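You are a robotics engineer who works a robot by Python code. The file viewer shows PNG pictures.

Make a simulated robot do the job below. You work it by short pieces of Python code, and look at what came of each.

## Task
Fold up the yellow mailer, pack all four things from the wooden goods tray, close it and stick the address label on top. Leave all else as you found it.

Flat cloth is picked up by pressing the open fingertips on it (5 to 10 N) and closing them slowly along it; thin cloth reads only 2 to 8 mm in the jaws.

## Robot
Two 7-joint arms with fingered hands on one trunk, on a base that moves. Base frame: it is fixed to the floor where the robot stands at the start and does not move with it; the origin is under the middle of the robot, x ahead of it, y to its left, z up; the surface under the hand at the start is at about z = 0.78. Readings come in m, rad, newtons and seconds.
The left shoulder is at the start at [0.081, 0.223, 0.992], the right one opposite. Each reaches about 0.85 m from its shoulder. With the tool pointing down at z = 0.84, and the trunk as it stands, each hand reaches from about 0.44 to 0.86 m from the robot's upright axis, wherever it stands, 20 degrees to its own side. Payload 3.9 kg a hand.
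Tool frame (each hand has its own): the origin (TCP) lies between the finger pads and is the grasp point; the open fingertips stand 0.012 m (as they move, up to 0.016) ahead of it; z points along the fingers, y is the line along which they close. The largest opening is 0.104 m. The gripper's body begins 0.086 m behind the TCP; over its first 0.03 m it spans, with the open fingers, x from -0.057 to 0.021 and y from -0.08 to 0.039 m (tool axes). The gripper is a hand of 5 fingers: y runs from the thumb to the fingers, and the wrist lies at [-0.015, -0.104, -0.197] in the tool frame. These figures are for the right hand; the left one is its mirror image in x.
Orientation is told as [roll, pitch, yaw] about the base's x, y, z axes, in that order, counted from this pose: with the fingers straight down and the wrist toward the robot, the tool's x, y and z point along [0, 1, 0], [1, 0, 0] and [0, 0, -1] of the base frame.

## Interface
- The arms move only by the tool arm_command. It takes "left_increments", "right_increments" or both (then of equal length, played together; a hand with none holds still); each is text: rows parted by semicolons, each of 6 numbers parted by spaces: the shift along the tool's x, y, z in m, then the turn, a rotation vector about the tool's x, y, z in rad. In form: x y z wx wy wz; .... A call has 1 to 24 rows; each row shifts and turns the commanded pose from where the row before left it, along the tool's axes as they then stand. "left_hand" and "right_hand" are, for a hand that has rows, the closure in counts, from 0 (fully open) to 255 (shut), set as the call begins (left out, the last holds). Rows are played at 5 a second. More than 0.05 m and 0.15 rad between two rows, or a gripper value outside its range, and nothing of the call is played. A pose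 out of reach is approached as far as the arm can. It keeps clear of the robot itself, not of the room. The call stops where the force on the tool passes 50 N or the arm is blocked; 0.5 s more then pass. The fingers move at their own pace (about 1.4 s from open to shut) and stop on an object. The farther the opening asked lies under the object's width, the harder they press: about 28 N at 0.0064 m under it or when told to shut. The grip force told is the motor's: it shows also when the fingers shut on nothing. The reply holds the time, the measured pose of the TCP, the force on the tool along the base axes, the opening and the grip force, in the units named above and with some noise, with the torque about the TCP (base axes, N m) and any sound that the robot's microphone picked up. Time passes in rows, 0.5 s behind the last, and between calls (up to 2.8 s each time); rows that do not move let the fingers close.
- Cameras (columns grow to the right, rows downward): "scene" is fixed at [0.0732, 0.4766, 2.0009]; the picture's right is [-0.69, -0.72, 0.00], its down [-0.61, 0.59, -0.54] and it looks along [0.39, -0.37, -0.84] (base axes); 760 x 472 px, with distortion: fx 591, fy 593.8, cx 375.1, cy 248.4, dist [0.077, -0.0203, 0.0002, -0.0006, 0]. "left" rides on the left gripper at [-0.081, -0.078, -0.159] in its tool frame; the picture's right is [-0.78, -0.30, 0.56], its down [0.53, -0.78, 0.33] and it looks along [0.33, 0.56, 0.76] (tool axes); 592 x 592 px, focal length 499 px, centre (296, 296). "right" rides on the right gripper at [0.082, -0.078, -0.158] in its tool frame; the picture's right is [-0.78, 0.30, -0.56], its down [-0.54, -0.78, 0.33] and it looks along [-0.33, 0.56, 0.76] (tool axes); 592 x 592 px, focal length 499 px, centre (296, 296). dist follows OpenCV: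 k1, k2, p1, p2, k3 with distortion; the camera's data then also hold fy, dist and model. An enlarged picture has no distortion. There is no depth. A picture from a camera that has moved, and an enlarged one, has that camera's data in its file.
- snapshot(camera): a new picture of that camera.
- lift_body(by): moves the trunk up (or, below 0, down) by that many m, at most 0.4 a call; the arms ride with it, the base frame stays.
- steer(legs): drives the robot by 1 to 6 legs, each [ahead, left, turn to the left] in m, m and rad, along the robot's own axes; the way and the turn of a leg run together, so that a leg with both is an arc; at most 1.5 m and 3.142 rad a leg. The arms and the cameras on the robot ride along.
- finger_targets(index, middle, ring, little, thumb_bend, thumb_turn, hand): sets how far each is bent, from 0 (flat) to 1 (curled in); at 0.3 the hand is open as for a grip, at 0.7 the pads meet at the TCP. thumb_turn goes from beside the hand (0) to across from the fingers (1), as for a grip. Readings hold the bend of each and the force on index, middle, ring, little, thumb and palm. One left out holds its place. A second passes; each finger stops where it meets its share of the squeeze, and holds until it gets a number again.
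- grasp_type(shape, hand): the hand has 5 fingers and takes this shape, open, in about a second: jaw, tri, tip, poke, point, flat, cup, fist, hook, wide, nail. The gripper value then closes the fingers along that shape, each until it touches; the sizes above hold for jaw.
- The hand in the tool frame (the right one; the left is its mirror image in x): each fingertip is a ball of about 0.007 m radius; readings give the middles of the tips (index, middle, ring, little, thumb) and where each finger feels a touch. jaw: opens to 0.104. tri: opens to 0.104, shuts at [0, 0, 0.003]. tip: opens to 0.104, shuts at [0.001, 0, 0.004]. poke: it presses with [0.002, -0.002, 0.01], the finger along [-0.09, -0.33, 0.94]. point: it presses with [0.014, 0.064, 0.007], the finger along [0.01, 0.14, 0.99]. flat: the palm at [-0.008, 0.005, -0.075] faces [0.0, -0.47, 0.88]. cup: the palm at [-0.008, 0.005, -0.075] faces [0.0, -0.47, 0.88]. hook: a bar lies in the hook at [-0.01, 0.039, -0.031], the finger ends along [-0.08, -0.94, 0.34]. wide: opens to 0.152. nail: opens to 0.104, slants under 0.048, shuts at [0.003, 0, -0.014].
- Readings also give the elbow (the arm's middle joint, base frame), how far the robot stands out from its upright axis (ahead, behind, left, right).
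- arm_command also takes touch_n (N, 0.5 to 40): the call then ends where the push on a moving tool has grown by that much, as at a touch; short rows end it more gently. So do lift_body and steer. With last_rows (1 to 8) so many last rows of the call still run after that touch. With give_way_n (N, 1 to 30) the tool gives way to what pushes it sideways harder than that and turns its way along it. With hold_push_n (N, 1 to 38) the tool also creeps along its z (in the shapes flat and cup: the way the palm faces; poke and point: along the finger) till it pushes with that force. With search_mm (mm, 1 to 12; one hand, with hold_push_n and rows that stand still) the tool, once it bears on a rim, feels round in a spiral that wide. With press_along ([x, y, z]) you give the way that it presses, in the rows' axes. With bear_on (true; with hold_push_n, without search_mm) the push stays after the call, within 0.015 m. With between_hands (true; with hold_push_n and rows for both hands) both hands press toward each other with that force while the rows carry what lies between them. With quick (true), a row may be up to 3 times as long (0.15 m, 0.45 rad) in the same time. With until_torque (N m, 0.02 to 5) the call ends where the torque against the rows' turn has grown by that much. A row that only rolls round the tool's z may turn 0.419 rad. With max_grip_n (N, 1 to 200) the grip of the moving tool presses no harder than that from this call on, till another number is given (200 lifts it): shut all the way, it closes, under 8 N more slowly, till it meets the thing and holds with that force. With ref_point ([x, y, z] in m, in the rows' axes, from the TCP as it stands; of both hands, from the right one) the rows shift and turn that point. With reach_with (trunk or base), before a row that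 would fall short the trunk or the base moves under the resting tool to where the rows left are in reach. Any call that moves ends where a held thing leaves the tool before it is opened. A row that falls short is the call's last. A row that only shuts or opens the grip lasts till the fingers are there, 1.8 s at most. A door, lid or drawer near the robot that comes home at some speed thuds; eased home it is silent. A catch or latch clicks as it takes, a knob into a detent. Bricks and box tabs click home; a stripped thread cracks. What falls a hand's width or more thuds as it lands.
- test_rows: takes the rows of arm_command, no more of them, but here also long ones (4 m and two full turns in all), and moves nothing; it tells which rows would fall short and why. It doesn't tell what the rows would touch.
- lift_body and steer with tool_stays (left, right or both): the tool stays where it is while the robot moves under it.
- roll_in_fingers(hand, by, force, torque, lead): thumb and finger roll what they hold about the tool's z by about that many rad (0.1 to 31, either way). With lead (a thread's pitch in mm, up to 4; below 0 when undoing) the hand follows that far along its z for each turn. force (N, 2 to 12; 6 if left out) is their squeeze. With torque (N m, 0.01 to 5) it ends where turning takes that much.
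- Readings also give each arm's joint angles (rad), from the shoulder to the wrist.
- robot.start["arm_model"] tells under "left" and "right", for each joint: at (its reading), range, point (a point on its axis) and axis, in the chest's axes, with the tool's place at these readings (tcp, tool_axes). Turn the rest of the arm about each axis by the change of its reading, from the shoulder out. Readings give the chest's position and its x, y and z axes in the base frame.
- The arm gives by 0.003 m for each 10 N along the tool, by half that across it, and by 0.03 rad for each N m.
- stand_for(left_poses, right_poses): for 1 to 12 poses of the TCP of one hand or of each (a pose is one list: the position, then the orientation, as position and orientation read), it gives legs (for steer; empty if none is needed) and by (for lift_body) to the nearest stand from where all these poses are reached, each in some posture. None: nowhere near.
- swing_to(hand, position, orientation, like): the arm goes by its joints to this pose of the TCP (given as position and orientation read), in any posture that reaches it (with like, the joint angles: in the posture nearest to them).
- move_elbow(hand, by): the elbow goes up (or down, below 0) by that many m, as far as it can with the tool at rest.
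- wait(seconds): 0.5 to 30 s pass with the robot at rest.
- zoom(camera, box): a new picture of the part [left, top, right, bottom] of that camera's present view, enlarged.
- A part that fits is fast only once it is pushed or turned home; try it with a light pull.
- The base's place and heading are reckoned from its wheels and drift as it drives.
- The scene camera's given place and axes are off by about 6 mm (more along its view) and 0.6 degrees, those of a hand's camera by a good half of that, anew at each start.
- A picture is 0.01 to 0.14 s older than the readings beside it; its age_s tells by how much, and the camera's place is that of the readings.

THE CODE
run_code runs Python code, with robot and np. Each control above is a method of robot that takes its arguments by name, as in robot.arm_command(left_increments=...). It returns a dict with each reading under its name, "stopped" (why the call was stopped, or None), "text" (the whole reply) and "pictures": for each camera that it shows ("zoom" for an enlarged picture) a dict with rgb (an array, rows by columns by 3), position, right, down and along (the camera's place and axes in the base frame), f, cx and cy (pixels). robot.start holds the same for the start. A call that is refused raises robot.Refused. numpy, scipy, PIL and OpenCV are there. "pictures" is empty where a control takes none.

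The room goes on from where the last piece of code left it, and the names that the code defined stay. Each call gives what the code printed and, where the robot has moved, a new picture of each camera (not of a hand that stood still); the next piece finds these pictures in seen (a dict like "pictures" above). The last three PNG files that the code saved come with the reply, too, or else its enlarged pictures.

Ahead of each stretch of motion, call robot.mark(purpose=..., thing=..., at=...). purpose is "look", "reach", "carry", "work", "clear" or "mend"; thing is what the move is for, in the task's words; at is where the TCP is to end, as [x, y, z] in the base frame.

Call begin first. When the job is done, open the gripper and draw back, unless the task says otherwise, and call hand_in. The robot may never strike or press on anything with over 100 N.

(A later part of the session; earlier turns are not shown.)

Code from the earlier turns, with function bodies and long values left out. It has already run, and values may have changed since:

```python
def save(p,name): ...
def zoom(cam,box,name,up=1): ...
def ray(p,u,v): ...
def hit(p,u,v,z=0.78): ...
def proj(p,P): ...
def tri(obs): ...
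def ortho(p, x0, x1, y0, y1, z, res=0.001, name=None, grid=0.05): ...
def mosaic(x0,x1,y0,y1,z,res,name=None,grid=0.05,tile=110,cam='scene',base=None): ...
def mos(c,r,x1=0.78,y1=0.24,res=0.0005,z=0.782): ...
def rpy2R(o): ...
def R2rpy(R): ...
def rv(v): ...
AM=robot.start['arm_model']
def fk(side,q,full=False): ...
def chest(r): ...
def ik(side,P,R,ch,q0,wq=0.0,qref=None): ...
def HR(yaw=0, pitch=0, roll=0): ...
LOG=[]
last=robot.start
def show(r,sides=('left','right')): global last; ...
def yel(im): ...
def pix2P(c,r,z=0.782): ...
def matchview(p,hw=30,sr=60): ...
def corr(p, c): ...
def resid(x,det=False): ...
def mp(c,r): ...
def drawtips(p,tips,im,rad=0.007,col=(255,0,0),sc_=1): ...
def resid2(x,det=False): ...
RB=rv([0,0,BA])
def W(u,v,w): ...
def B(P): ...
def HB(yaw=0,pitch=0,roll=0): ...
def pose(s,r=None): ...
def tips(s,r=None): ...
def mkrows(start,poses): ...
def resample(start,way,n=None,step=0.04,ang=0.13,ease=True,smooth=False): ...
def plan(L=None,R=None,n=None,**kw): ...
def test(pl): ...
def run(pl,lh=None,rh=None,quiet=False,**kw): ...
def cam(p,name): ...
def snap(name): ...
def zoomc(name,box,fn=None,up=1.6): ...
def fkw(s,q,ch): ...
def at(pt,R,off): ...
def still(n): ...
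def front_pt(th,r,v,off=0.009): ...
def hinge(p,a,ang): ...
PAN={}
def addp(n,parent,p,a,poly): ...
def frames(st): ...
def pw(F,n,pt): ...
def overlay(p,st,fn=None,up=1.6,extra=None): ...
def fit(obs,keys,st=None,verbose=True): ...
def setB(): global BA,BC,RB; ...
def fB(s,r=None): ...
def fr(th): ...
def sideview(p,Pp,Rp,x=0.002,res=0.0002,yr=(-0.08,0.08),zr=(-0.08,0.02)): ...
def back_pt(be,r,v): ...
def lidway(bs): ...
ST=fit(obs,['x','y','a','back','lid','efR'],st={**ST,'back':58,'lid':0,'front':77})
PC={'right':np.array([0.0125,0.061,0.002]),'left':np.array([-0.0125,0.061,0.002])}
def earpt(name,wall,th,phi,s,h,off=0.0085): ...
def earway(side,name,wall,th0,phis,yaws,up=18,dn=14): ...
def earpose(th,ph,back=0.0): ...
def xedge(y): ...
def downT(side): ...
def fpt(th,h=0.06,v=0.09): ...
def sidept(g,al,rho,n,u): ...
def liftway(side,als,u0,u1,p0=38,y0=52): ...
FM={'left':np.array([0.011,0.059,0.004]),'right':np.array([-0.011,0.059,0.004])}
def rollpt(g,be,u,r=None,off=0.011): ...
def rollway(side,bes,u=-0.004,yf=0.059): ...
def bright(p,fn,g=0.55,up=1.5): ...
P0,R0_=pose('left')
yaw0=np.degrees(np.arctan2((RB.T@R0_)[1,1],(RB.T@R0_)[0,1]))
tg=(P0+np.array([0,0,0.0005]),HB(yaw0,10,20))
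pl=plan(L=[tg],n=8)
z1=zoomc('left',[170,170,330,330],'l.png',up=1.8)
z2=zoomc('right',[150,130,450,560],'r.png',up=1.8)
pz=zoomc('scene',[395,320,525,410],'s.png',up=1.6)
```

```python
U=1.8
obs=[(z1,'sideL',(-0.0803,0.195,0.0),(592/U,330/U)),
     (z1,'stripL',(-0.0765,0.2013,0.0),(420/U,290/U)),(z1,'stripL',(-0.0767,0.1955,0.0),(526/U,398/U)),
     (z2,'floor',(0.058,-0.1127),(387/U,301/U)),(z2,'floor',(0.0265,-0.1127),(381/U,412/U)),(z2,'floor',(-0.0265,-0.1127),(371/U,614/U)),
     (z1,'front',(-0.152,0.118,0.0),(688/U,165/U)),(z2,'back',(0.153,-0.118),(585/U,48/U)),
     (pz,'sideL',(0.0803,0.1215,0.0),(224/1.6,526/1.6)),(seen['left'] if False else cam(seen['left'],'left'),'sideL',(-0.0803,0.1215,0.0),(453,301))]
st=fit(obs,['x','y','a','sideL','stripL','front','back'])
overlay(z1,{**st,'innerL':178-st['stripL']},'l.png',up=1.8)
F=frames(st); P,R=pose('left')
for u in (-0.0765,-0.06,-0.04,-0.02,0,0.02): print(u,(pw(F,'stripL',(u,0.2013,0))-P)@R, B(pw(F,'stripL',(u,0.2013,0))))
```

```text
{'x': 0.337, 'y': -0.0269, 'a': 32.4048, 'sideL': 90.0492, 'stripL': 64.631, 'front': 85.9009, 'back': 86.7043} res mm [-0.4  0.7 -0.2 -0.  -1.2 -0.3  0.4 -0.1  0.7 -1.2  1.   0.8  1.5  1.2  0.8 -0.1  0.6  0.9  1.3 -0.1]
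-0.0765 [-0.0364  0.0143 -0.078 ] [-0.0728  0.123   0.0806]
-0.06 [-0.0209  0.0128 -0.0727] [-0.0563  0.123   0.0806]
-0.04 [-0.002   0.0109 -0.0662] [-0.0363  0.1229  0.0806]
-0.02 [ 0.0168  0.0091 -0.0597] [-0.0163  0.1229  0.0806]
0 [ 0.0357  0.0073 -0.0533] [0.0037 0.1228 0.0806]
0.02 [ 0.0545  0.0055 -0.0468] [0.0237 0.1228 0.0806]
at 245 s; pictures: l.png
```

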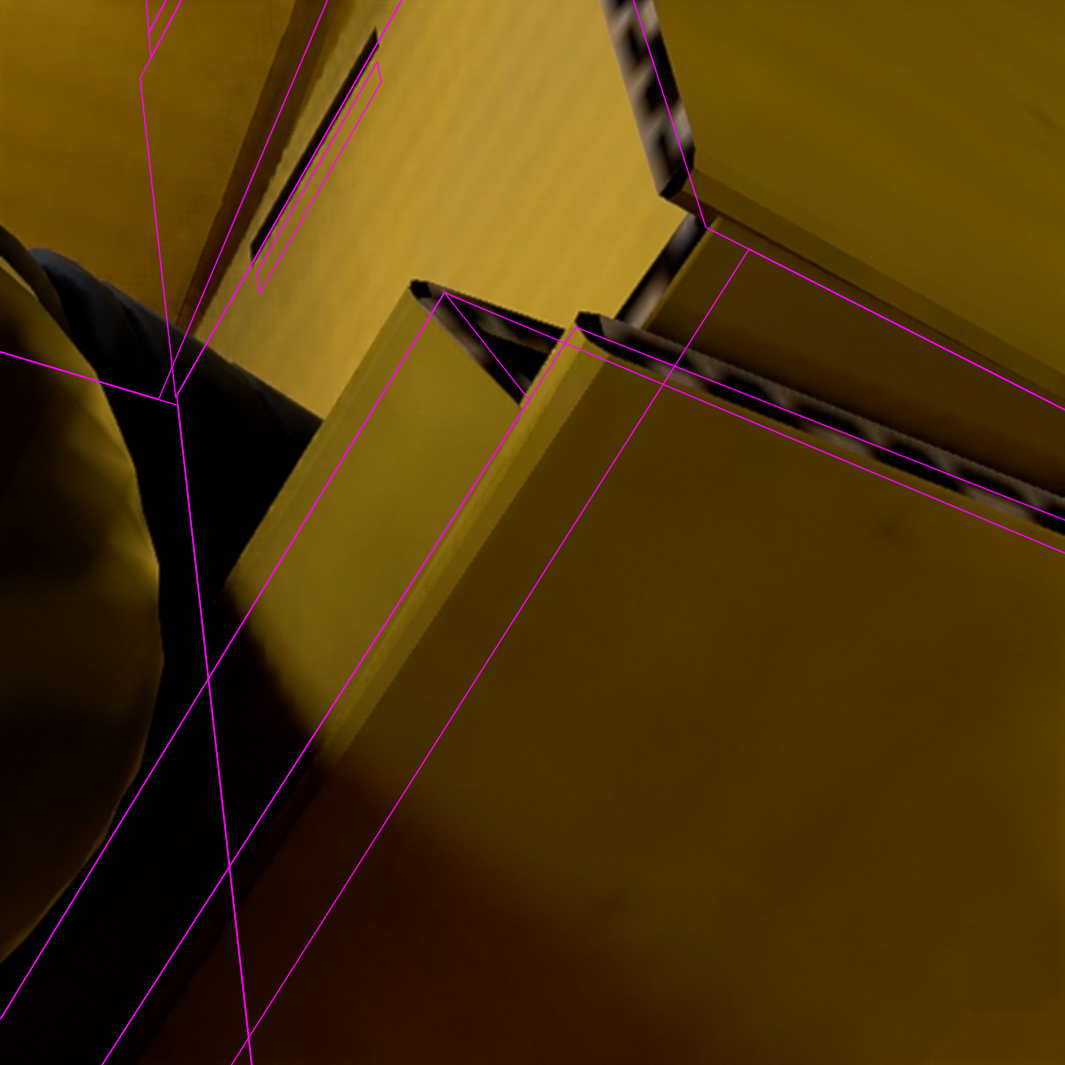

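```python
ST.update(st); setB()
P,R=pose('left'); print(B(P),B(tips('left')))
def palmgap(P,R,v=0.115,w=0.082,sg=1):
    out=[]
    for x in (-0.015,-0.005,0.008):
        us=np.linspace(-0.09,0.06,301); T=np.array([(W(u,sg*v,w)-P)@R for u in us]); i=np.argmin(abs(sg*T[:,0]-x))
        out.append((round(us[i],3),round(T[i,1],3),round(float((T[i]-np.array([0,0.005,-0.075]))@np.array([0,-0.47,0.88])),4)))
    return out
print('now',palmgap(P,R))
for p_,r_ in ((10,28),(16,26),(16,30),(20,30)):
    Rn=HB(-93,p_,r_); Pn=W(B(P)[0],0.1165,0.019); print(p_,r_,palmgap(Pn,Rn),B(np.array(last['left_fingertips'])@Rn.T+Pn)[[0,4]].round(4).tolist())
```

```text
[-0.0157  0.1129  0.018 ] [[-0.0215  0.0981  0.0141]
 [-0.0059  0.0981  0.0198]
 [ 0.0096  0.1006  0.0285]
 [ 0.0197  0.1026  0.0453]
 [-0.0139  0.1283  0.0122]]
now [(np.float64(-0.054), np.float64(0.012), -0.001), (np.float64(-0.044), np.float64(0.011), 0.0026), (np.float64(-0.03), np.float64(0.01), 0.007)]
10 28 [(np.float64(-0.066), np.float64(0.015), -0.0068), (np.float64(-0.054), np.float64(0.014), -0.0019), (np.float64(-0.039), np.float64(0.014), 0.0043)] [[-0.0199, 0.1013, 0.0146], [-0.0141, 0.1319, 0.0133]]
16 26 [(np.float64(-0.062), np.float64(0.021), -0.0062), (np.float64(-0.05), np.float64(0.021), -0.0019), (np.float64(-0.036), np.float64(0.02), 0.0039)] [[-0.0202, 0.101, 0.0163], [-0.0143, 0.1312, 0.0116]]
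16 30 [(np.float64(-0.068), np.float64(0.021), -0.0097), (np.float64(-0.056), np.float64(0.021), -0.0045), (np.float64(-0.041), np.float64(0.02), 0.0023)] [[-0.0197, 0.1009, 0.0161], [-0.0141, 0.1312, 0.0117]]
20 30 [(np.float64(-0.066), np.float64(0.025), -0.0099), (np.float64(-0.055), np.float64(0.025), -0.0048), (np.float64(-0.04), np.float64(0.024), 0.002)] [[-0.0197, 0.1007, 0.0172], [-0.0141, 0.1306, 0.0107]]
at 245 s; pictures: none, as the robot has not moved
```

```python
tg=(W(B(P)[0],0.1165,0.0205),HB(-93,14,32))
pl=plan(L=[tg],n=6)
test(pl)
robot.mark(purpose='work',thing='left side wall of the yellow mailer: press its top down with the palm',at=[float(x) for x in tg[0]])
r=run(pl,lh=255,max_grip_n=7,touch_n=6)
print(fB('left'),fB('right'),last['left_gripper_force']); print(B(tips('left')),last['left_touch'],last['left_wrist_torque'])
z1=zoomc('left',[150,150,350,350],'l.png',up=1.8); bright(z1,'l.png',0.6,1.8)
```

```text
every row is in reach
left fingertips at the last pose, as now bent (base frame): [[0.266, 0.048, 0.798], [0.277, 0.058, 0.807], [0.286, 0.068, 0.818], [0.289, 0.075, 0.836], [0.255, 0.077, 0.795]]
  >> left joints allow a turn about the tool's z of : [4.538, -1.222]
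left t=247.2 P [0.2603 0.0632 0.8012] rpy [ 32.  -13.9 -60.4] F [-0.2, 0.1, 0.8] w 0.0126 ff [2.7, 0.5, 1.1, 2.0, 6.4, 0.4]
   left B [-0.0165  0.1172  0.0222] err mm [-1.   0.2  1.7] deg 0.2 q [ 0.38  0.87 -0.45  2.39  0.7  -0.95 -0.35] elbow [-0.1021, 0.3342, 0.8467]
[-0.1  0.2  0.8] [0.2 0.6 0.1] 7.0
[[-0.0207  0.1028  0.0198]
 [-0.0061  0.106   0.028 ]
 [ 0.007   0.1092  0.0395]
 [ 0.013   0.1133  0.0566]
 [-0.0161  0.1278  0.0168]] [[-0.0114, 0.0222, -0.0692], [0.0107, 0.0058, 0.0024], [0.0278, 0.0051, -0.0004], [0.0437, 0.0075, -0.0124], [-0.0004, -0.005, 0.0042]] [0.04, 0.26, -0.01]
at 247 s; pictures: scene, left, l.png
```

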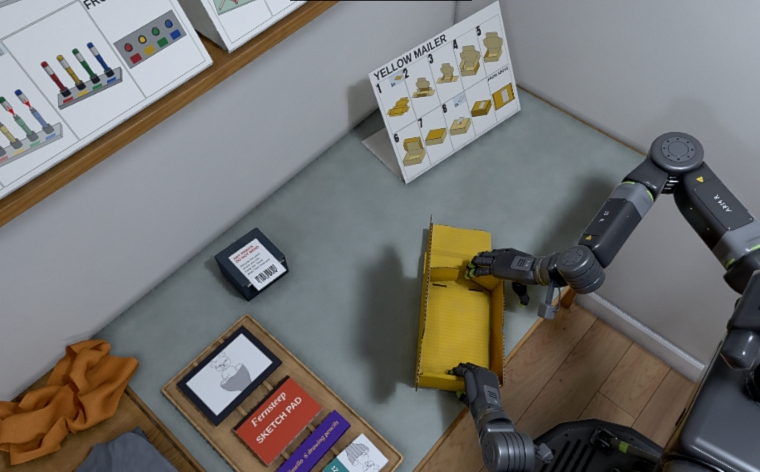

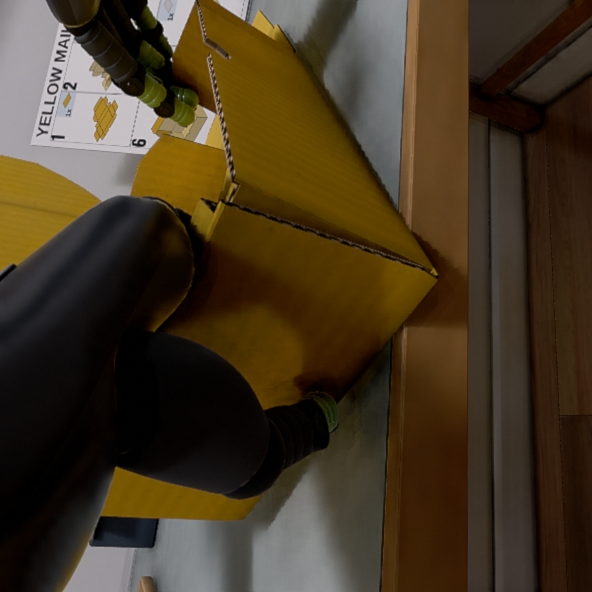

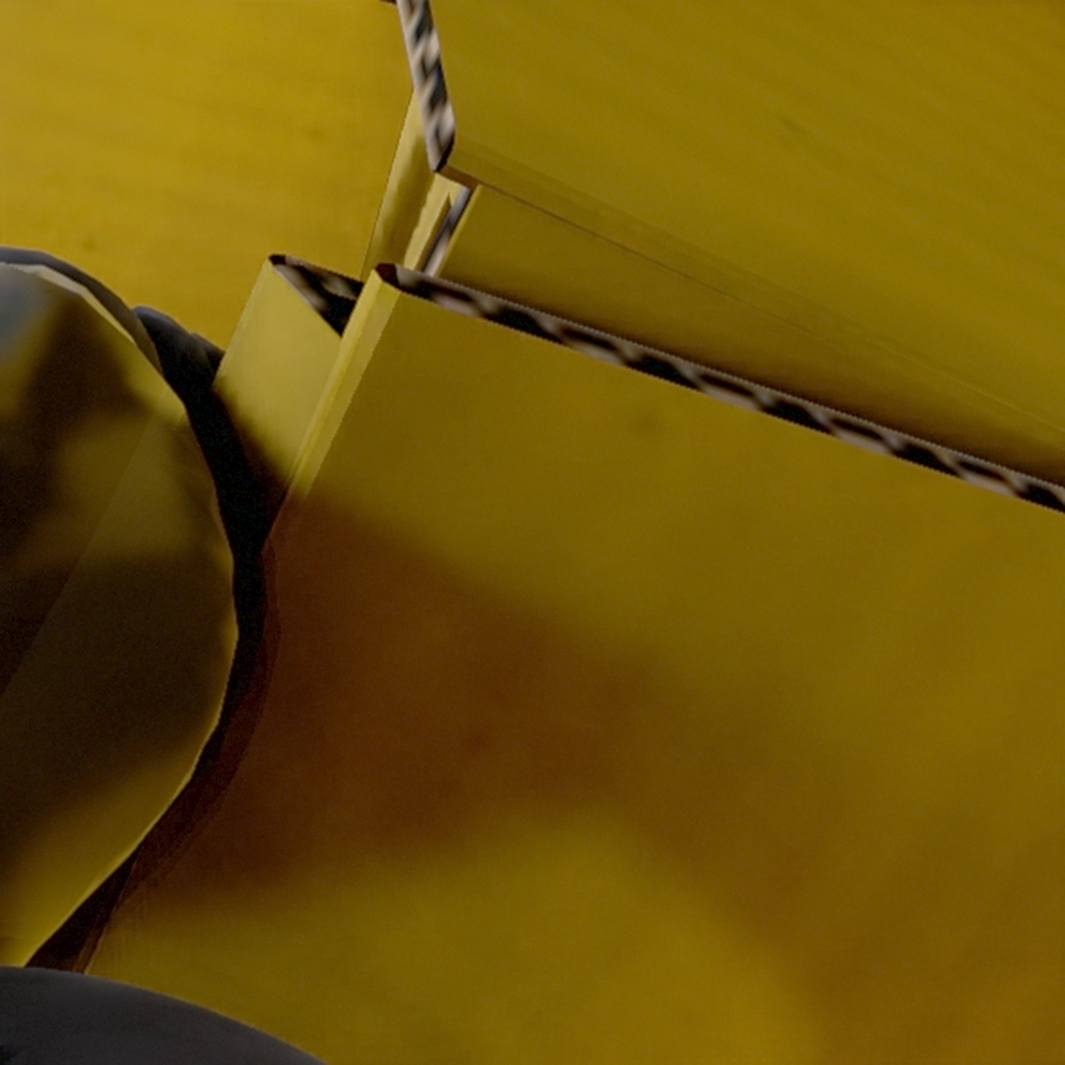

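```python
pz=zoomc('scene',[380,200,570,420],'s.png',up=1.6); pr_=snap('right'); bright(pr_,'r.png',0.8,1.8); pl_=snap('left')
```

```text
at 247 s; pictures: s.png, r.png
```

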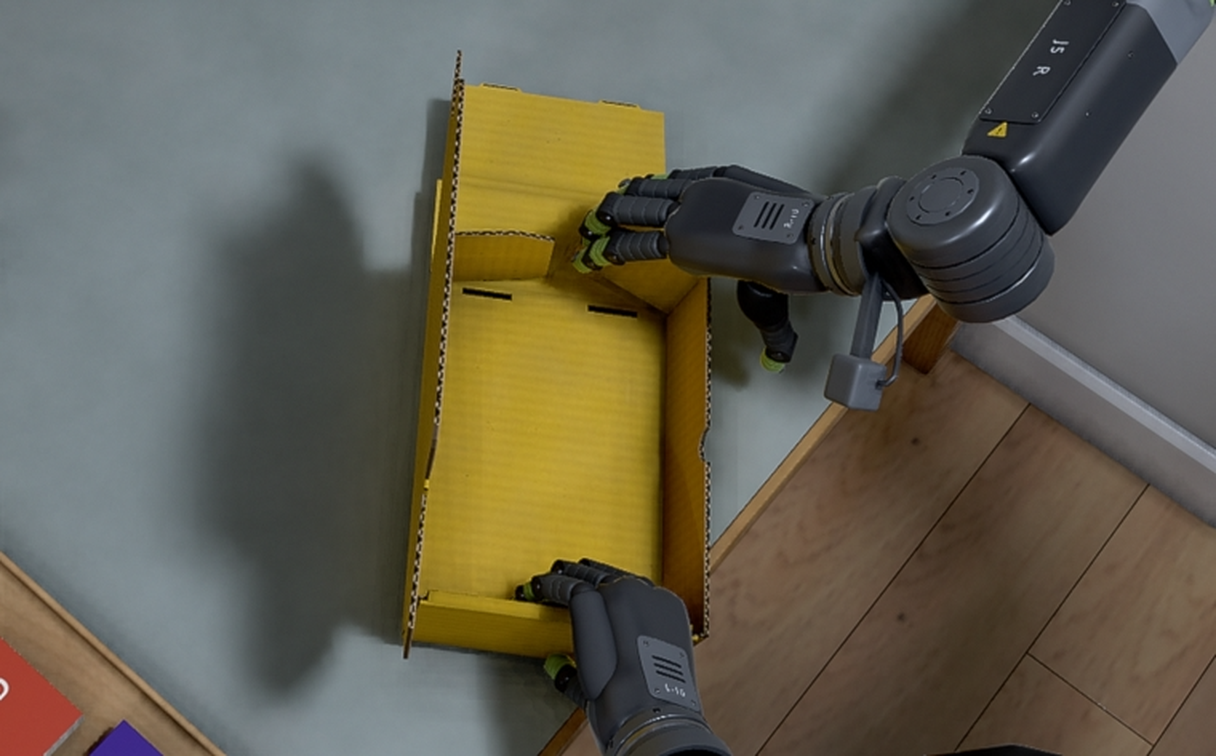

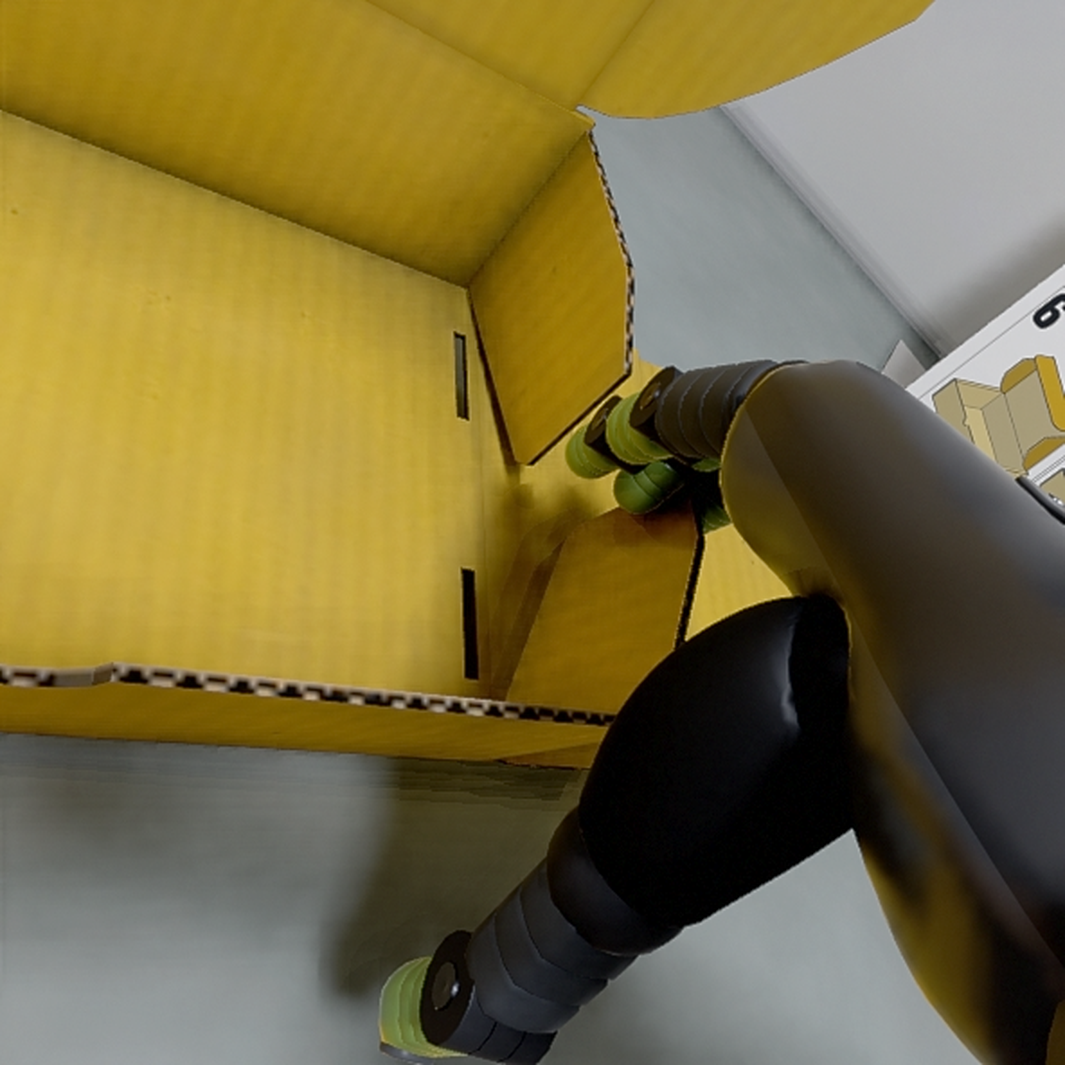

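```python
U=1.8
obs=[(z1,'sideL',(-0.0803,0.195,0.0),(386/U,278/U)),(pl_,'sideL',(-0.0803,0.1215,0.0),(437,277)),
     (pr_,'floor',(0.058,-0.1127),(454/U,332/U)),(pr_,'floor',(0.0265,-0.1127),(456/U,416/U)),(pr_,'floor',(-0.0265,-0.1127),(461/U,568/U)),(pr_,'floor',(-0.058,-0.1127),(464/U,678/U)),
     (z1,'front',(-0.152,0.118,0.0),(452/U,150/U)),(pr_,'back',(0.153,-0.118),(594/U,122/U)),
     (pz,'sideL',(0.0803,0.1215,0.0),(412/1.6,641/1.6)),(pz,'innerR',(0.0733,-0.2723),(465/1.6,85/1.6)),(pz,'innerR',(-0.0733,-0.2723),(664/1.6,112/1.6)),
     (pz,'floor',(0.058,-0.1127),(463/1.6,294/1.6)),(pz,'floor',(-0.058,-0.1127),(637/1.6,318/1.6))]
st=fit(obs,['x','y','a','sideL','front','back','tv','z'])
ST.update(st); setB()
P,R=pose('left'); print(B(P),B(tips('left')),B(tips('right')))
print('ridge contact',P+R@np.array([-0.0114,0.0222,-0.0692]))
```

```text
{'x': 0.3458, 'y': -0.0196, 'a': 39.7123, 'sideL': 75.3205, 'front': 91.3003, 'back': 74.8782, 'tv': -10.3483, 'z': 0.7973} res mm [-1.9  1.4 -4.2 -2.7  1.8  2.5  0.8  2.9 -1.3  5.3 -2.5  4.3 -5.6 -3.1  5.3 -2.  -1.  -6.6 -7.1  4.4 -4.9 10.9  1.4 -0.1 -1.1  3.2]
[-0.0129  0.1183  0.0222] [[-0.0189  0.1046  0.0198]
 [-0.004   0.1059  0.028 ]
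 [ 0.0094  0.1074  0.0395]
 [ 0.0159  0.1107  0.0566]
 [-0.0111  0.1288  0.0168]] [[-0.0154 -0.1184  0.0766]
 [-0.0214 -0.1339  0.0757]
 [-0.0267 -0.1494  0.0797]
 [-0.0401 -0.1603  0.0999]
 [-0.1373 -0.0707  0.0544]]
ridge contact [0.2244 0.0326 0.8577]
at 247 s; pictures: none, as the robot has not moved
```

```python
st=fit(obs,['x','y','a','sideL','front','back','tv','tu','z'],{**ST,'tv':0,'z':0.779,'sideL':90,'back':85,'front':85})
overlay(pr_,st,'r.png',up=1.8); overlay(pz,st,'s.png',up=1.6); overlay(pl_,st,'l.png',up=1.8)
F=frames(st); print(pw(F,'floor',PAN['floor']['poly']))
```

```text
{'x': 0.3437, 'y': -0.0175, 'a': 39.6202, 'sideL': 89.6991, 'front': 86.3575, 'back': 87.5717, 'tv': -6.6583, 'tu': -4.2496, 'z': 0.7958} res mm [-1.1  0.2  0.9 -0.5  0.7 -0.3  0.8 -0.3  0.8  2.   0.9  1.6  0.6  0.4  1.8 -0.3 -3.1  1.1 -5.3 -0.3  1.1  0.9  1.8  1.4  1.7  1.1]
[[ 0.3585 -0.161   0.7969]
 [ 0.2066  0.024   0.7791]
 [ 0.3286  0.1259  0.7977]
 [ 0.4804 -0.0591  0.8154]]
at 247 s; pictures: r.png, s.png, l.png
```

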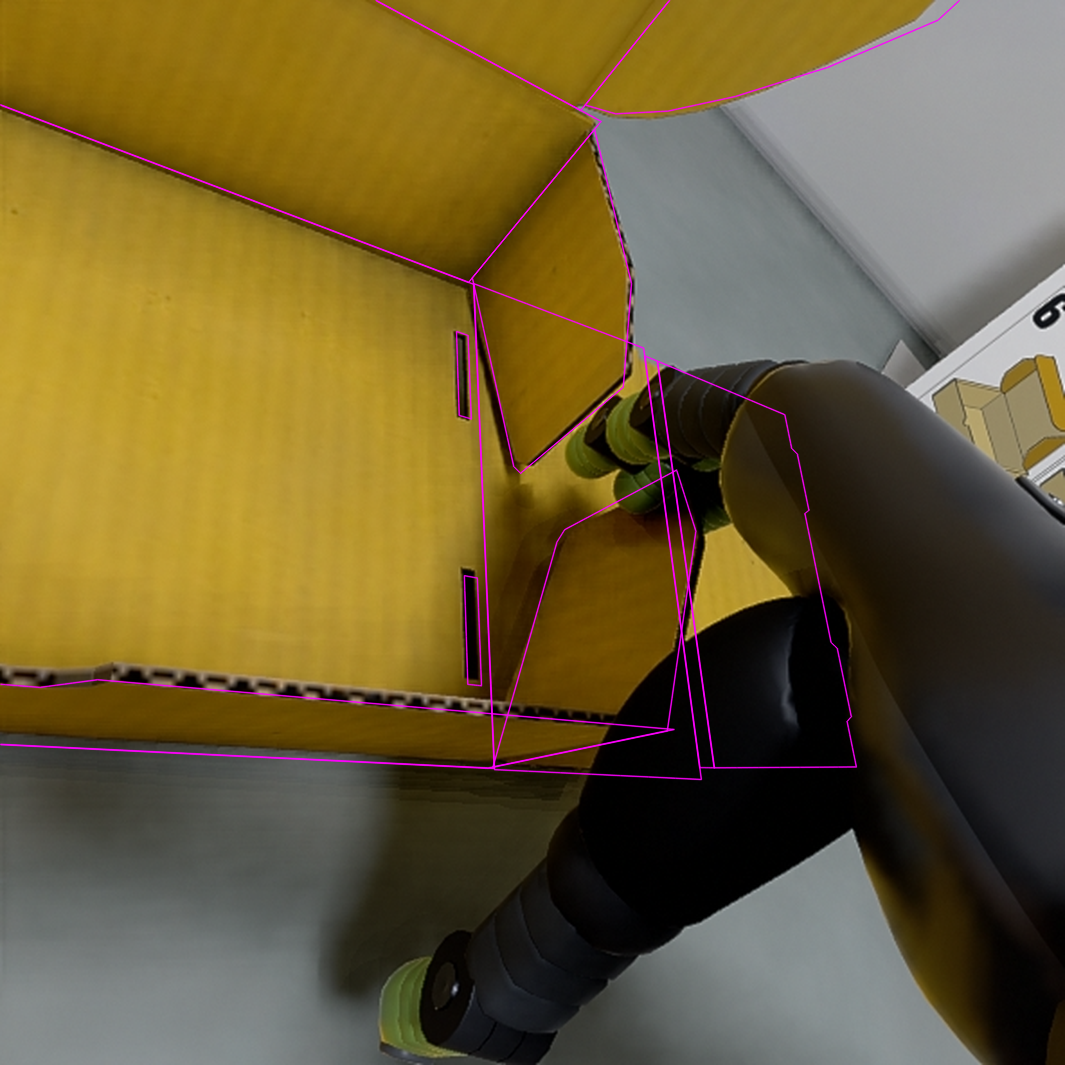

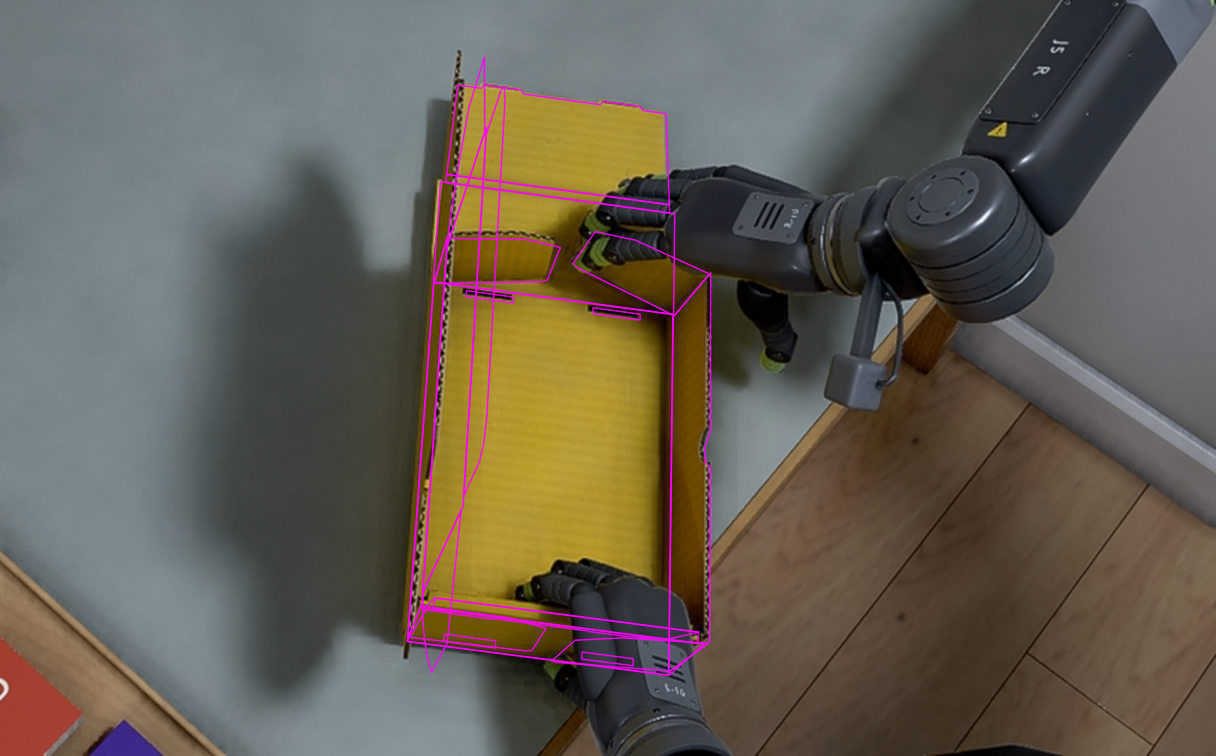

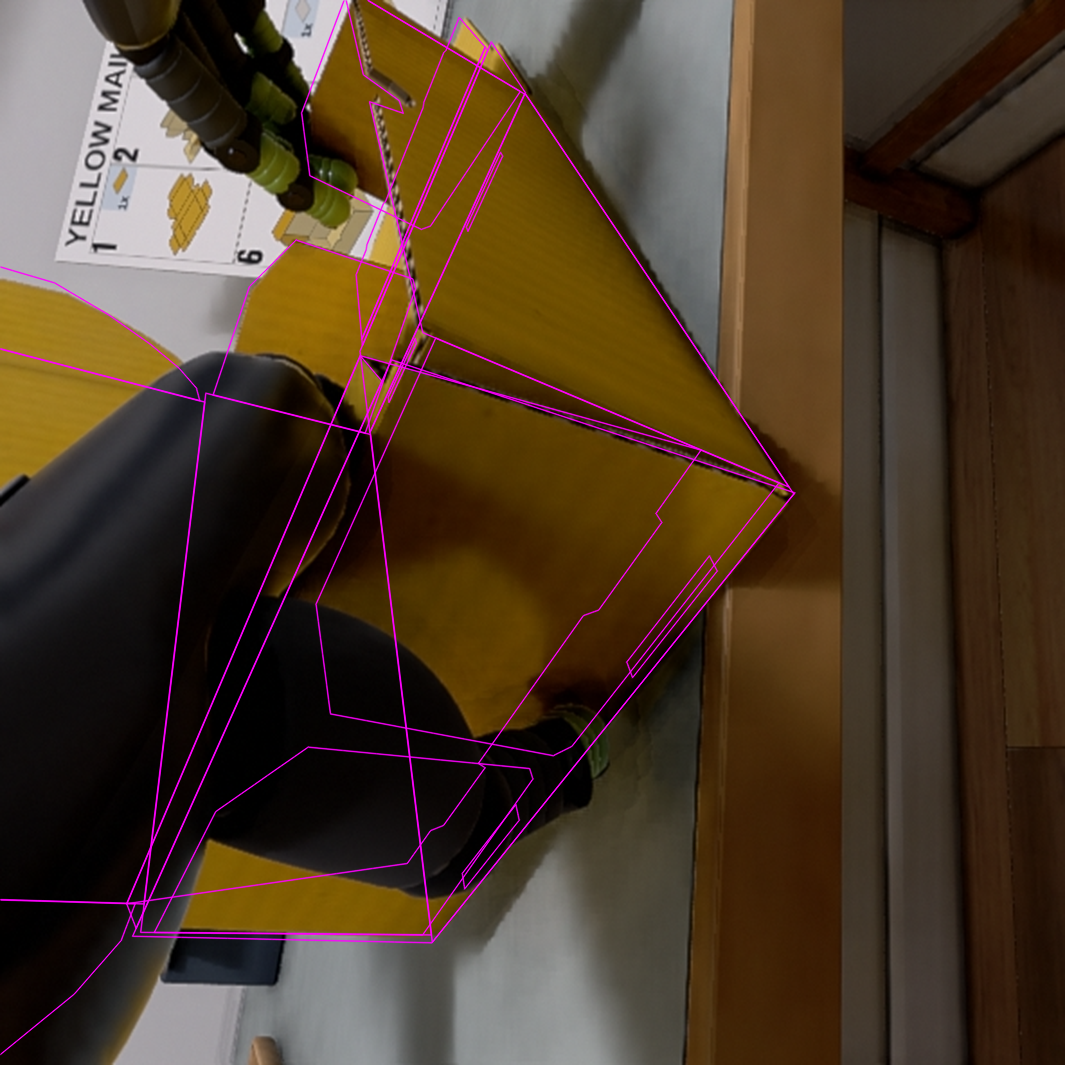

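```python
ST.update(st); STc=dict(ST)
print(PC,FM)
Fc=frames(STc)['floor']; P,R=pose('left')
Prel=(P-Fc[:3,3])@Fc[:3,:3]; Rrel_=Fc[:3,:3].T@R
print(Prel,np.degrees(R2rpy(Rrel_)))
```

```text
{'right': array([0.0142, 0.0635, 0.    ]), 'left': array([-0.0145,  0.064 ,  0.    ])} {'left': array([0.011, 0.059, 0.004]), 'right': array([-0.011,  0.059,  0.004])}
[-0.0116  0.1146  0.0154] [ 24.5469 -10.7898 -98.4185]
at 247 s; pictures: none, as the robot has not moved
```

```python
def chk(side,way,q0=None,ch=None,pr=True):
    q=np.array(last[side+'_joint angles']) if q0 is None else q0; ch=ch or chest(last); out=[]
    for P,R in way:
        q,err,marg,pts=ik(side,P,R,ch,q,0.05); out.append((err,marg.min(),int(marg.argmin()),np.linalg.norm(pts[5]-pts[1]),*pts[3],*pts[5]))
    out=np.array(out)
    if pr: print(side,'maxerr %.4f'%out[:,0].max(),'min margin %.2f (j%d)'%(out[:,1].min(),out[out[:,1].argmin(),2]),'sh-wr %.3f..%.3f'%(out[:,3].min(),out[:,3].max()),'elbow zmin %.3f ymin %.3f'%(out[:,6].min(),out[:,5].min()),'wrist zmin %.3f'%out[:,9].min())
    return out
for (x,y,a) in ((0.33,-0.05,-10),(0.33,-0.02,-10),(0.315,-0.03,-6)):
    ST.update(x=x,y=y,a=a,tu=0,tv=0,z=0.779); setB()
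    c=W(-0.0733,-0.2723,0); print((x,y,a),'overhang',xedge(c[1])-c[0],'press x',W(-0.055,0.115,0))
    way=[at((-0.04,-0.19,0.11),HB(55,30),PC['right']),at((-0.04,-0.09,0.045),HB(55,30),PC['right']),at((-0.078,-0.292,-0.016),HB(52,38),PC['right']),at((-0.064,-0.272,-0.024),HB(52,38),PC['right'])]+liftway('right',[-5,0,10,20,30,45,60,75,88],-0.056,-0.032,38,52)+rollway('right',[0,30,60,92])+[(W(-0.014,-0.118,0.021),HB(90,0)),(W(-0.014,-0.118,0.021),HB(93,14,-32))]
    chk('right',resample(pose('right'),way))
    chk('left',resample(pose('left'),[(W(-0.0129,0.1175,0.024),HB(-99,14,32))]))
ST.update(STc); setB()
```

```text
(0.33, -0.05, -10) overhang 0.03812602197838977 press x [0.2958 0.0728 0.779 ]
right maxerr 0.0654 min margin 0.00 (j3) sh-wr 0.234..0.372 elbow zmin 0.886 ymin -0.682 wrist zmin 0.810
left maxerr 0.0000 min margin 0.17 (j3) sh-wr 0.283..0.470 elbow zmin 0.868 ymin 0.308 wrist zmin 0.946
(0.33, -0.02, -10) overhang 0.036386021978389776 press x [0.2958 0.1028 0.779 ]
right maxerr 0.0771 min margin 0.00 (j3) sh-wr 0.234..0.380 elbow zmin 0.850 ymin -0.687 wrist zmin 0.810
left maxerr 0.0000 min margin 0.17 (j3) sh-wr 0.283..0.480 elbow zmin 0.869 ymin 0.314 wrist zmin 0.946
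(0.315, -0.03, -6) overhang 0.03430404527184963 press x [0.2723 0.0901 0.779 ]
right maxerr 0.0483 min margin 0.00 (j3) sh-wr 0.234..0.377 elbow zmin 0.871 ymin -0.686 wrist zmin 0.808
left maxerr 0.0000 min margin 0.17 (j3) sh-wr 0.283..0.444 elbow zmin 0.868 ymin 0.326 wrist zmin 0.946
at 247 s; pictures: none, as the robot has not moved
```

```python
ST.update(x=0.33,y=-0.05,a=-10,tu=0,tv=0,z=0.779); setB()
way=[at((-0.04,-0.19,0.11),HB(55,30),PC['right']),at((-0.04,-0.09,0.045),HB(55,30),PC['right']),at((-0.078,-0.292,-0.016),HB(52,38),PC['right']),at((-0.064,-0.272,-0.024),HB(52,38),PC['right'])]+liftway('right',[-5,0,10,20,30,45,60,75,88],-0.056,-0.032,38,52)+rollway('right',[0,30,60,92])+[(W(-0.014,-0.118,0.021),HB(90,0)),(W(-0.014,-0.118,0.021),HB(93,14,-32))]
cp,cR=chest(last)
for d in ((0,0),(-0.06,0),(-0.1,0),(-0.08,0.05)):
    ch=(cp+np.array([d[0],d[1],0]),cR); print(d)
    o=chk('right',way,ch=ch); print(o[:,3].round(3),o[:,1].round(2))
    o=chk('left',[(W(-0.0129,0.1175,0.024),HB(-99,14,32))],ch=ch)
ST.update(STc); setB()
```

```text
(0, 0)
right maxerr 0.2162 min margin 0.00 (j3) sh-wr 0.234..0.358 elbow zmin 0.936 ymin -0.686 wrist zmin 0.807
[0.234 0.243 0.303 0.308 0.304 0.295 0.277 0.265 0.266 0.279 0.297 0.306 0.313 0.319 0.325 0.332 0.338 0.358 0.286] [0.   0.03 0.24 0.26 0.25 0.21 0.15 0.11 0.01 0.   0.   0.   0.   0.   0.   0.   0.   0.   0.13]
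left maxerr 0.0000 min margin 0.71 (j5) sh-wr 0.470..0.470 elbow zmin 0.877 ymin 0.315 wrist zmin 0.948
(-0.06, 0)
right maxerr 0.2392 min margin 0.00 (j6) sh-wr 0.256..0.398 elbow zmin 0.935 ymin -0.683 wrist zmin 0.807
[0.256 0.292 0.328 0.336 0.334 0.325 0.313 0.306 0.313 0.33  0.349 0.359 0.364 0.37  0.375 0.378 0.382 0.398 0.341] [0.08 0.21 0.27 0.34 0.36 0.33 0.27 0.05 0.   0.   0.   0.   0.   0.   0.   0.   0.   0.   0.11]
left maxerr 0.0000 min margin 0.64 (j5) sh-wr 0.525..0.525 elbow zmin 0.887 ymin 0.282 wrist zmin 0.948
(-0.1, 0)
right maxerr 0.0145 min margin 0.00 (j1) sh-wr 0.293..0.474 elbow zmin 0.896 ymin -0.682 wrist zmin 0.807
[0.293 0.328 0.35  0.359 0.358 0.35  0.341 0.337 0.346 0.37  0.401 0.423 0.44  0.444 0.449 0.457 0.465 0.474 0.378] [0.21 0.33 0.42 0.45 0.45 0.42 0.38 0.37 0.4  0.49 0.36 0.21 0.1  0.13 0.06 0.   0.   0.   0.08]
left maxerr 0.0000 min margin 0.59 (j5) sh-wr 0.563..0.563 elbow zmin 0.902 ymin 0.255 wrist zmin 0.948
(-0.08, 0.05)
right maxerr 0.2319 min margin 0.00 (j6) sh-wr 0.290..0.409 elbow zmin 0.969 ymin -0.634 wrist zmin 0.807
[0.29  0.308 0.364 0.37  0.367 0.36  0.35  0.346 0.353 0.366 0.38  0.385 0.386 0.392 0.393 0.393 0.395 0.409 0.354] [0.2  0.26 0.   0.   0.02 0.02 0.   0.   0.   0.   0.   0.   0.   0.   0.   0.   0.   0.   0.21]
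left maxerr 0.0000 min margin 0.70 (j5) sh-wr 0.532..0.532 elbow zmin 0.887 ymin 0.305 wrist zmin 0.948
at 247 s; pictures: none, as the robot has not moved
```

```python
ST.update(x=0.33,y=-0.05,a=-10,tu=0,tv=0,z=0.779); setB()
print(np.array(AM['right']['range']).round(2).tolist()); print(np.array(AM['left']['range']).round(2).tolist())
def chk2(side,way,ch=None,q0=None,start=None,wq=0.05):
    q=np.array(last[side+'_joint angles']) if q0 is None else q0; ch=ch or chest(last); cur=start or pose(side); out=[]
    for w in way:
        for P,R in resample(cur,[w],ease=False,step=0.03,ang=0.1): q,err,marg,pts=ik(side,P,R,ch,q,wq)
        cur=w; out.append((err,marg.min(),int(marg.argmin()),np.linalg.norm(pts[5]-pts[1]),*pts[3],*q))
    return np.array(out)
way=[at((-0.04,-0.19,0.11),HB(55,30),PC['right']),at((-0.04,-0.09,0.045),HB(55,30),PC['right']),at((-0.064,-0.272,-0.024),HB(52,38),PC['right'])]+liftway('right',[20,45,88],-0.056,-0.032,38,52)+rollway('right',[0,92])+[(W(-0.014,-0.118,0.021),HB(90,0)),(W(-0.014,-0.118,0.021),HB(93,14,-32))]
np.set_printoptions(linewidth=170,suppress=True)
for d in ((-0.05,0),(-0.05,0.05)):
    print(d); print(chk2('right',way,ch=(cp+np.array([d[0],d[1],0]),cR)).round(3))
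ST.update(STc); setB()
```

```text
[[-1.15, 2.97], [-0.4, 2.57], [-2.57, 2.57], [0.03, 2.51], [-2.86, 2.86], [-2.01, 2.01], [-3.0, 3.0]]
[[-1.15, 2.97], [-0.4, 2.57], [-2.57, 2.57], [0.03, 2.51], [-2.86, 2.86], [-2.01, 2.01], [-3.0, 3.0]]
(-0.05, 0)
[[ 0.     0.044  3.     0.247 -0.046 -0.679  1.033  0.62   1.521 -0.798  2.47   0.397 -0.378  0.969]
 [ 0.     0.175  3.     0.284  0.004 -0.6    0.868  0.528  0.937 -0.791  2.339  0.302 -0.72   0.671]
 [ 0.     0.344  3.     0.33  -0.183 -0.654  0.922 -0.63   1.028  0.087  2.169 -0.078  0.122  0.829]
 [ 0.     0.067  0.     0.299 -0.106 -0.687  1.026 -1.085  1.406  0.658  2.284 -0.151  0.06   1.245]
 [ 0.     0.32   3.     0.324 -0.042 -0.678  1.086 -0.139  1.691 -0.009  2.193 -0.756  0.36   2.104]
 [ 0.     0.149  1.     0.39   0.073 -0.546  1.245 -0.477  2.417  0.391  1.938 -0.042  0.51   1.774]
 [ 0.     0.169  1.     0.394  0.08  -0.55   1.234 -0.524  2.396  0.433  1.923 -0.024  0.497  1.741]
 [ 0.007  0.     1.     0.416  0.133 -0.494  1.216 -0.741  2.566  0.639  1.832 -0.412  0.414  2.206]
 [ 0.014  0.     1.     0.425  0.159 -0.489  1.171 -0.93   2.566  0.696  1.792 -0.674  0.351  2.374]
 [ 0.     0.094  0.     0.332  0.149 -0.534  1.127 -1.058  2.401  0.726  2.164 -0.168 -0.476  1.297]]
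(-0.05, 0.05)
[[ 0.     0.104  3.     0.264 -0.083 -0.635  1.082  0.853  1.713 -1.096  2.409  0.243 -0.13   1.145]
 [ 0.     0.168  3.     0.282 -0.012 -0.595  0.932  0.551  1.184 -0.85   2.345  0.262 -0.517  0.841]
 [ 0.     0.386  0.     0.354 -0.201 -0.606  0.937 -0.766  1.011  0.281  2.079 -0.236  0.295  1.029]
 [ 0.     0.285  0.     0.325 -0.168 -0.626  0.979 -0.867  1.163  0.614  2.188 -0.892  0.378  1.912]
 [ 0.     0.405  3.     0.346 -0.095 -0.63   0.983 -0.378  1.32   0.466  2.109 -1.076  0.779  2.272]
 [ 0.     0.278  1.     0.395  0.05  -0.531  1.229 -0.415  2.288  0.322  1.918 -0.155  0.616  1.78 ]
 [ 0.     0.287  1.     0.398  0.057 -0.532  1.221 -0.458  2.279  0.353  1.905 -0.109  0.603  1.728]
 [ 0.     0.018  1.     0.409  0.114 -0.454  1.236 -0.633  2.547  0.454  1.859 -0.126  0.448  1.871]
 [ 0.003  0.     1.     0.418  0.144 -0.444  1.197 -0.813  2.566  0.494  1.824 -0.236  0.345  1.908]
 [ 0.     0.148  0.     0.326  0.115 -0.529  1.123 -1.004  2.234  0.651  2.186 -0.259 -0.36   1.279]]
at 247 s; pictures: none, as the robot has not moved
```

```python
prev=None
for l in LOG:
    if 'left_joint angles' in l and l['clock']>150:
        k=tuple(np.round(l['left_position'],2))
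        if k!=prev: print('%.0f'%l['clock'],l['left_shape'],l['left_position'],np.degrees(l['left_orientation']).round(0),np.round(l['left_joint angles'],2),l['left_elbow'],l['robot x, y, heading'])
        prev=k
```

```text
150 tri [0.345, -0.005, 0.7944] [  0.  -5. -69.] [ 1.62  0.81 -1.68  1.9   1.68 -0.71 -0.37] [0.1253, 0.3477, 1.0281] [-0.0983, -0.1374, 0.145]
152 tri [0.2864, -0.013, 0.7954] [ -0.  -5. -69.] [ 1.62  0.82 -1.68  1.91  1.68 -0.71 -0.36] [0.0718, 0.3398, 1.0292] [-0.1539, -0.1477, 0.147]
155 tri [0.3392, 0.1965, 0.8343] [  0.  -0. -87.] [ 1.65  0.9  -1.51  1.3   2.15 -1.37 -1.33] [0.0482, 0.3555, 1.0403] [-0.154, -0.1477, 0.147]
159 point [0.4054, 0.1641, 0.8272] [ -0.   0. -88.] [ 1.64  0.62 -1.5   0.94  2.14 -1.44 -1.43] [0.1151, 0.2961, 1.0342] [-0.154, -0.1477, 0.147]
161 point [0.3732, 0.1668, 0.8249] [  0.   0. -85.] [ 1.62  0.78 -1.49  1.19  2.11 -1.34 -1.3 ] [0.0812, 0.33, 1.0344] [-0.154, -0.1477, 0.147]
162 point [0.3622, 0.167, 0.8266] [  0.   0. -84.] [ 1.66  0.82 -1.54  1.26  2.14 -1.3  -1.26] [0.0674, 0.3412, 1.0396] [-0.154, -0.1477, 0.147]
166 point [0.2734, 0.0224, 0.8262] [ -0.   0. -15.] [ 1.67  0.84 -1.64  2.23  0.9  -1.19  1.13] [0.065, 0.3413, 1.0419] [-0.154, -0.1478, 0.147]
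170 point [0.1378, 0.1472, 0.8166] [  0.   0. -78.] [ 1.62  1.46 -1.61  2.23  1.96 -1.01 -0.91] [-0.1267, 0.4115, 1.0506] [-0.154, -0.1477, 0.147]
174 point [0.2368, 0.0275, 0.8328] [   0.    0. -112.] [ 1.7   0.79 -1.61  1.79  2.14 -1.25 -1.22] [0.0797, 0.3315, 1.0486] [-0.154, -0.1477, 0.147]
177 point [0.1427, 0.0525, 0.8343] [  0.   0. -78.] [ 1.79  1.22 -1.73  2.36  1.79 -0.89 -0.47] [-0.0472, 0.3988, 1.0588] [-0.154, -0.1477, 0.147]
181 point [0.1427, 0.0534, 0.835] [  0.   0. -78.] [ 1.79  1.22 -1.73  2.36  1.79 -0.89 -0.48] [-0.0484, 0.3985, 1.0589] [-0.154, -0.1477, 0.147]
183 point [0.1893, 0.0597, 0.8411] [  0.   0. -78.] [ 1.77  1.13 -1.68  2.18  1.87 -0.93 -0.56] [-0.0155, 0.3887, 1.0592] [-0.154, -0.1477, 0.147]
187 point [0.146, 0.2372, 0.7224] [ -1. -38. -44.] [-0.26  0.55  0.55  1.82  1.94 -1.27 -1.37] [-0.255, 0.2479, 0.796] [-0.154, -0.1477, 0.147]
191 point [0.2455, 0.1104, 0.9099] [  0.  -8. -82.] [ 0.99  0.8  -0.39  1.86  1.8  -1.68 -0.71] [0.0188, 0.3359, 0.908] [-0.154, -0.1477, 0.147]
195 jaw [0.2557, 0.0324, 0.8678] [ -0.  -3. -83.] [ 1.03  0.64 -0.59  1.92  1.58 -1.62 -0.58] [0.0545, 0.2983, 0.8925] [-0.154, -0.1477, 0.147]
197 jaw [0.2564, 0.0314, 0.8418] [  2.  -5. -83.] [ 0.94  0.67 -0.58  1.92  1.56 -1.54 -0.68] [0.0363, 0.3027, 0.8802] [-0.154, -0.1479, 0.147]
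201 jaw [0.2595, 0.0487, 0.856] [ -0.  -3. -82.] [ 0.99  0.68 -0.57  1.91  1.59 -1.59 -0.62] [0.0434, 0.3102, 0.8896] [-0.154, -0.1477, 0.147]
204 jaw [0.2631, 0.0494, 0.8372] [  0.  -1. -80.] [ 0.97  0.68 -0.6   1.92  1.52 -1.58 -0.6 ] [0.0371, 0.3059, 0.8859] [-0.154, -0.1477, 0.147]
211 jaw [0.2635, 0.0492, 0.8302] [  1.   0. -80.] [ 0.97  0.68 -0.61  1.92  1.49 -1.57 -0.62] [0.0337, 0.3064, 0.8848] [-0.154, -0.1477, 0.147]
220 jaw [0.2657, 0.0518, 0.8277] [  1.   1. -80.] [ 0.96  0.68 -0.62  1.91  1.48 -1.57 -0.62] [0.0367, 0.3073, 0.8864] [-0.154, -0.1477, 0.147]
222 jaw [0.2626, 0.0515, 0.8307] [  1.   1. -76.] [ 0.96  0.7  -0.61  1.95  1.46 -1.56 -0.54] [0.0348, 0.3108, 0.8889] [-0.154, -0.1477, 0.147]
233 jaw [0.2619, 0.0571, 0.8205] [  0.  -0. -65.] [ 0.89  0.74 -0.58  2.01  1.38 -1.48 -0.38] [0.0151, 0.3167, 0.8792] [-0.154, -0.1477, 0.147]
236 jaw [0.2648, 0.0574, 0.8003] [ -0.  -0. -63.] [ 0.84  0.74 -0.59  2.01  1.32 -1.43 -0.37] [0.0059, 0.3181, 0.8694] [-0.154, -0.1477, 0.147]
240 jaw [0.2636, 0.0608, 0.7943] [  0.  -0. -63.] [ 0.82  0.75 -0.59  2.01  1.31 -1.42 -0.38] [0.0006, 0.3203, 0.8696] [-0.154, -0.1477, 0.147]
243 jaw [0.2638, 0.0587, 0.7985] [  0.   0. -63.] [ 0.84  0.75 -0.6   2.02  1.31 -1.43 -0.36] [0.0052, 0.3208, 0.8715] [-0.154, -0.1477, 0.147]
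at 247 s; pictures: none, as the robot has not moved
```

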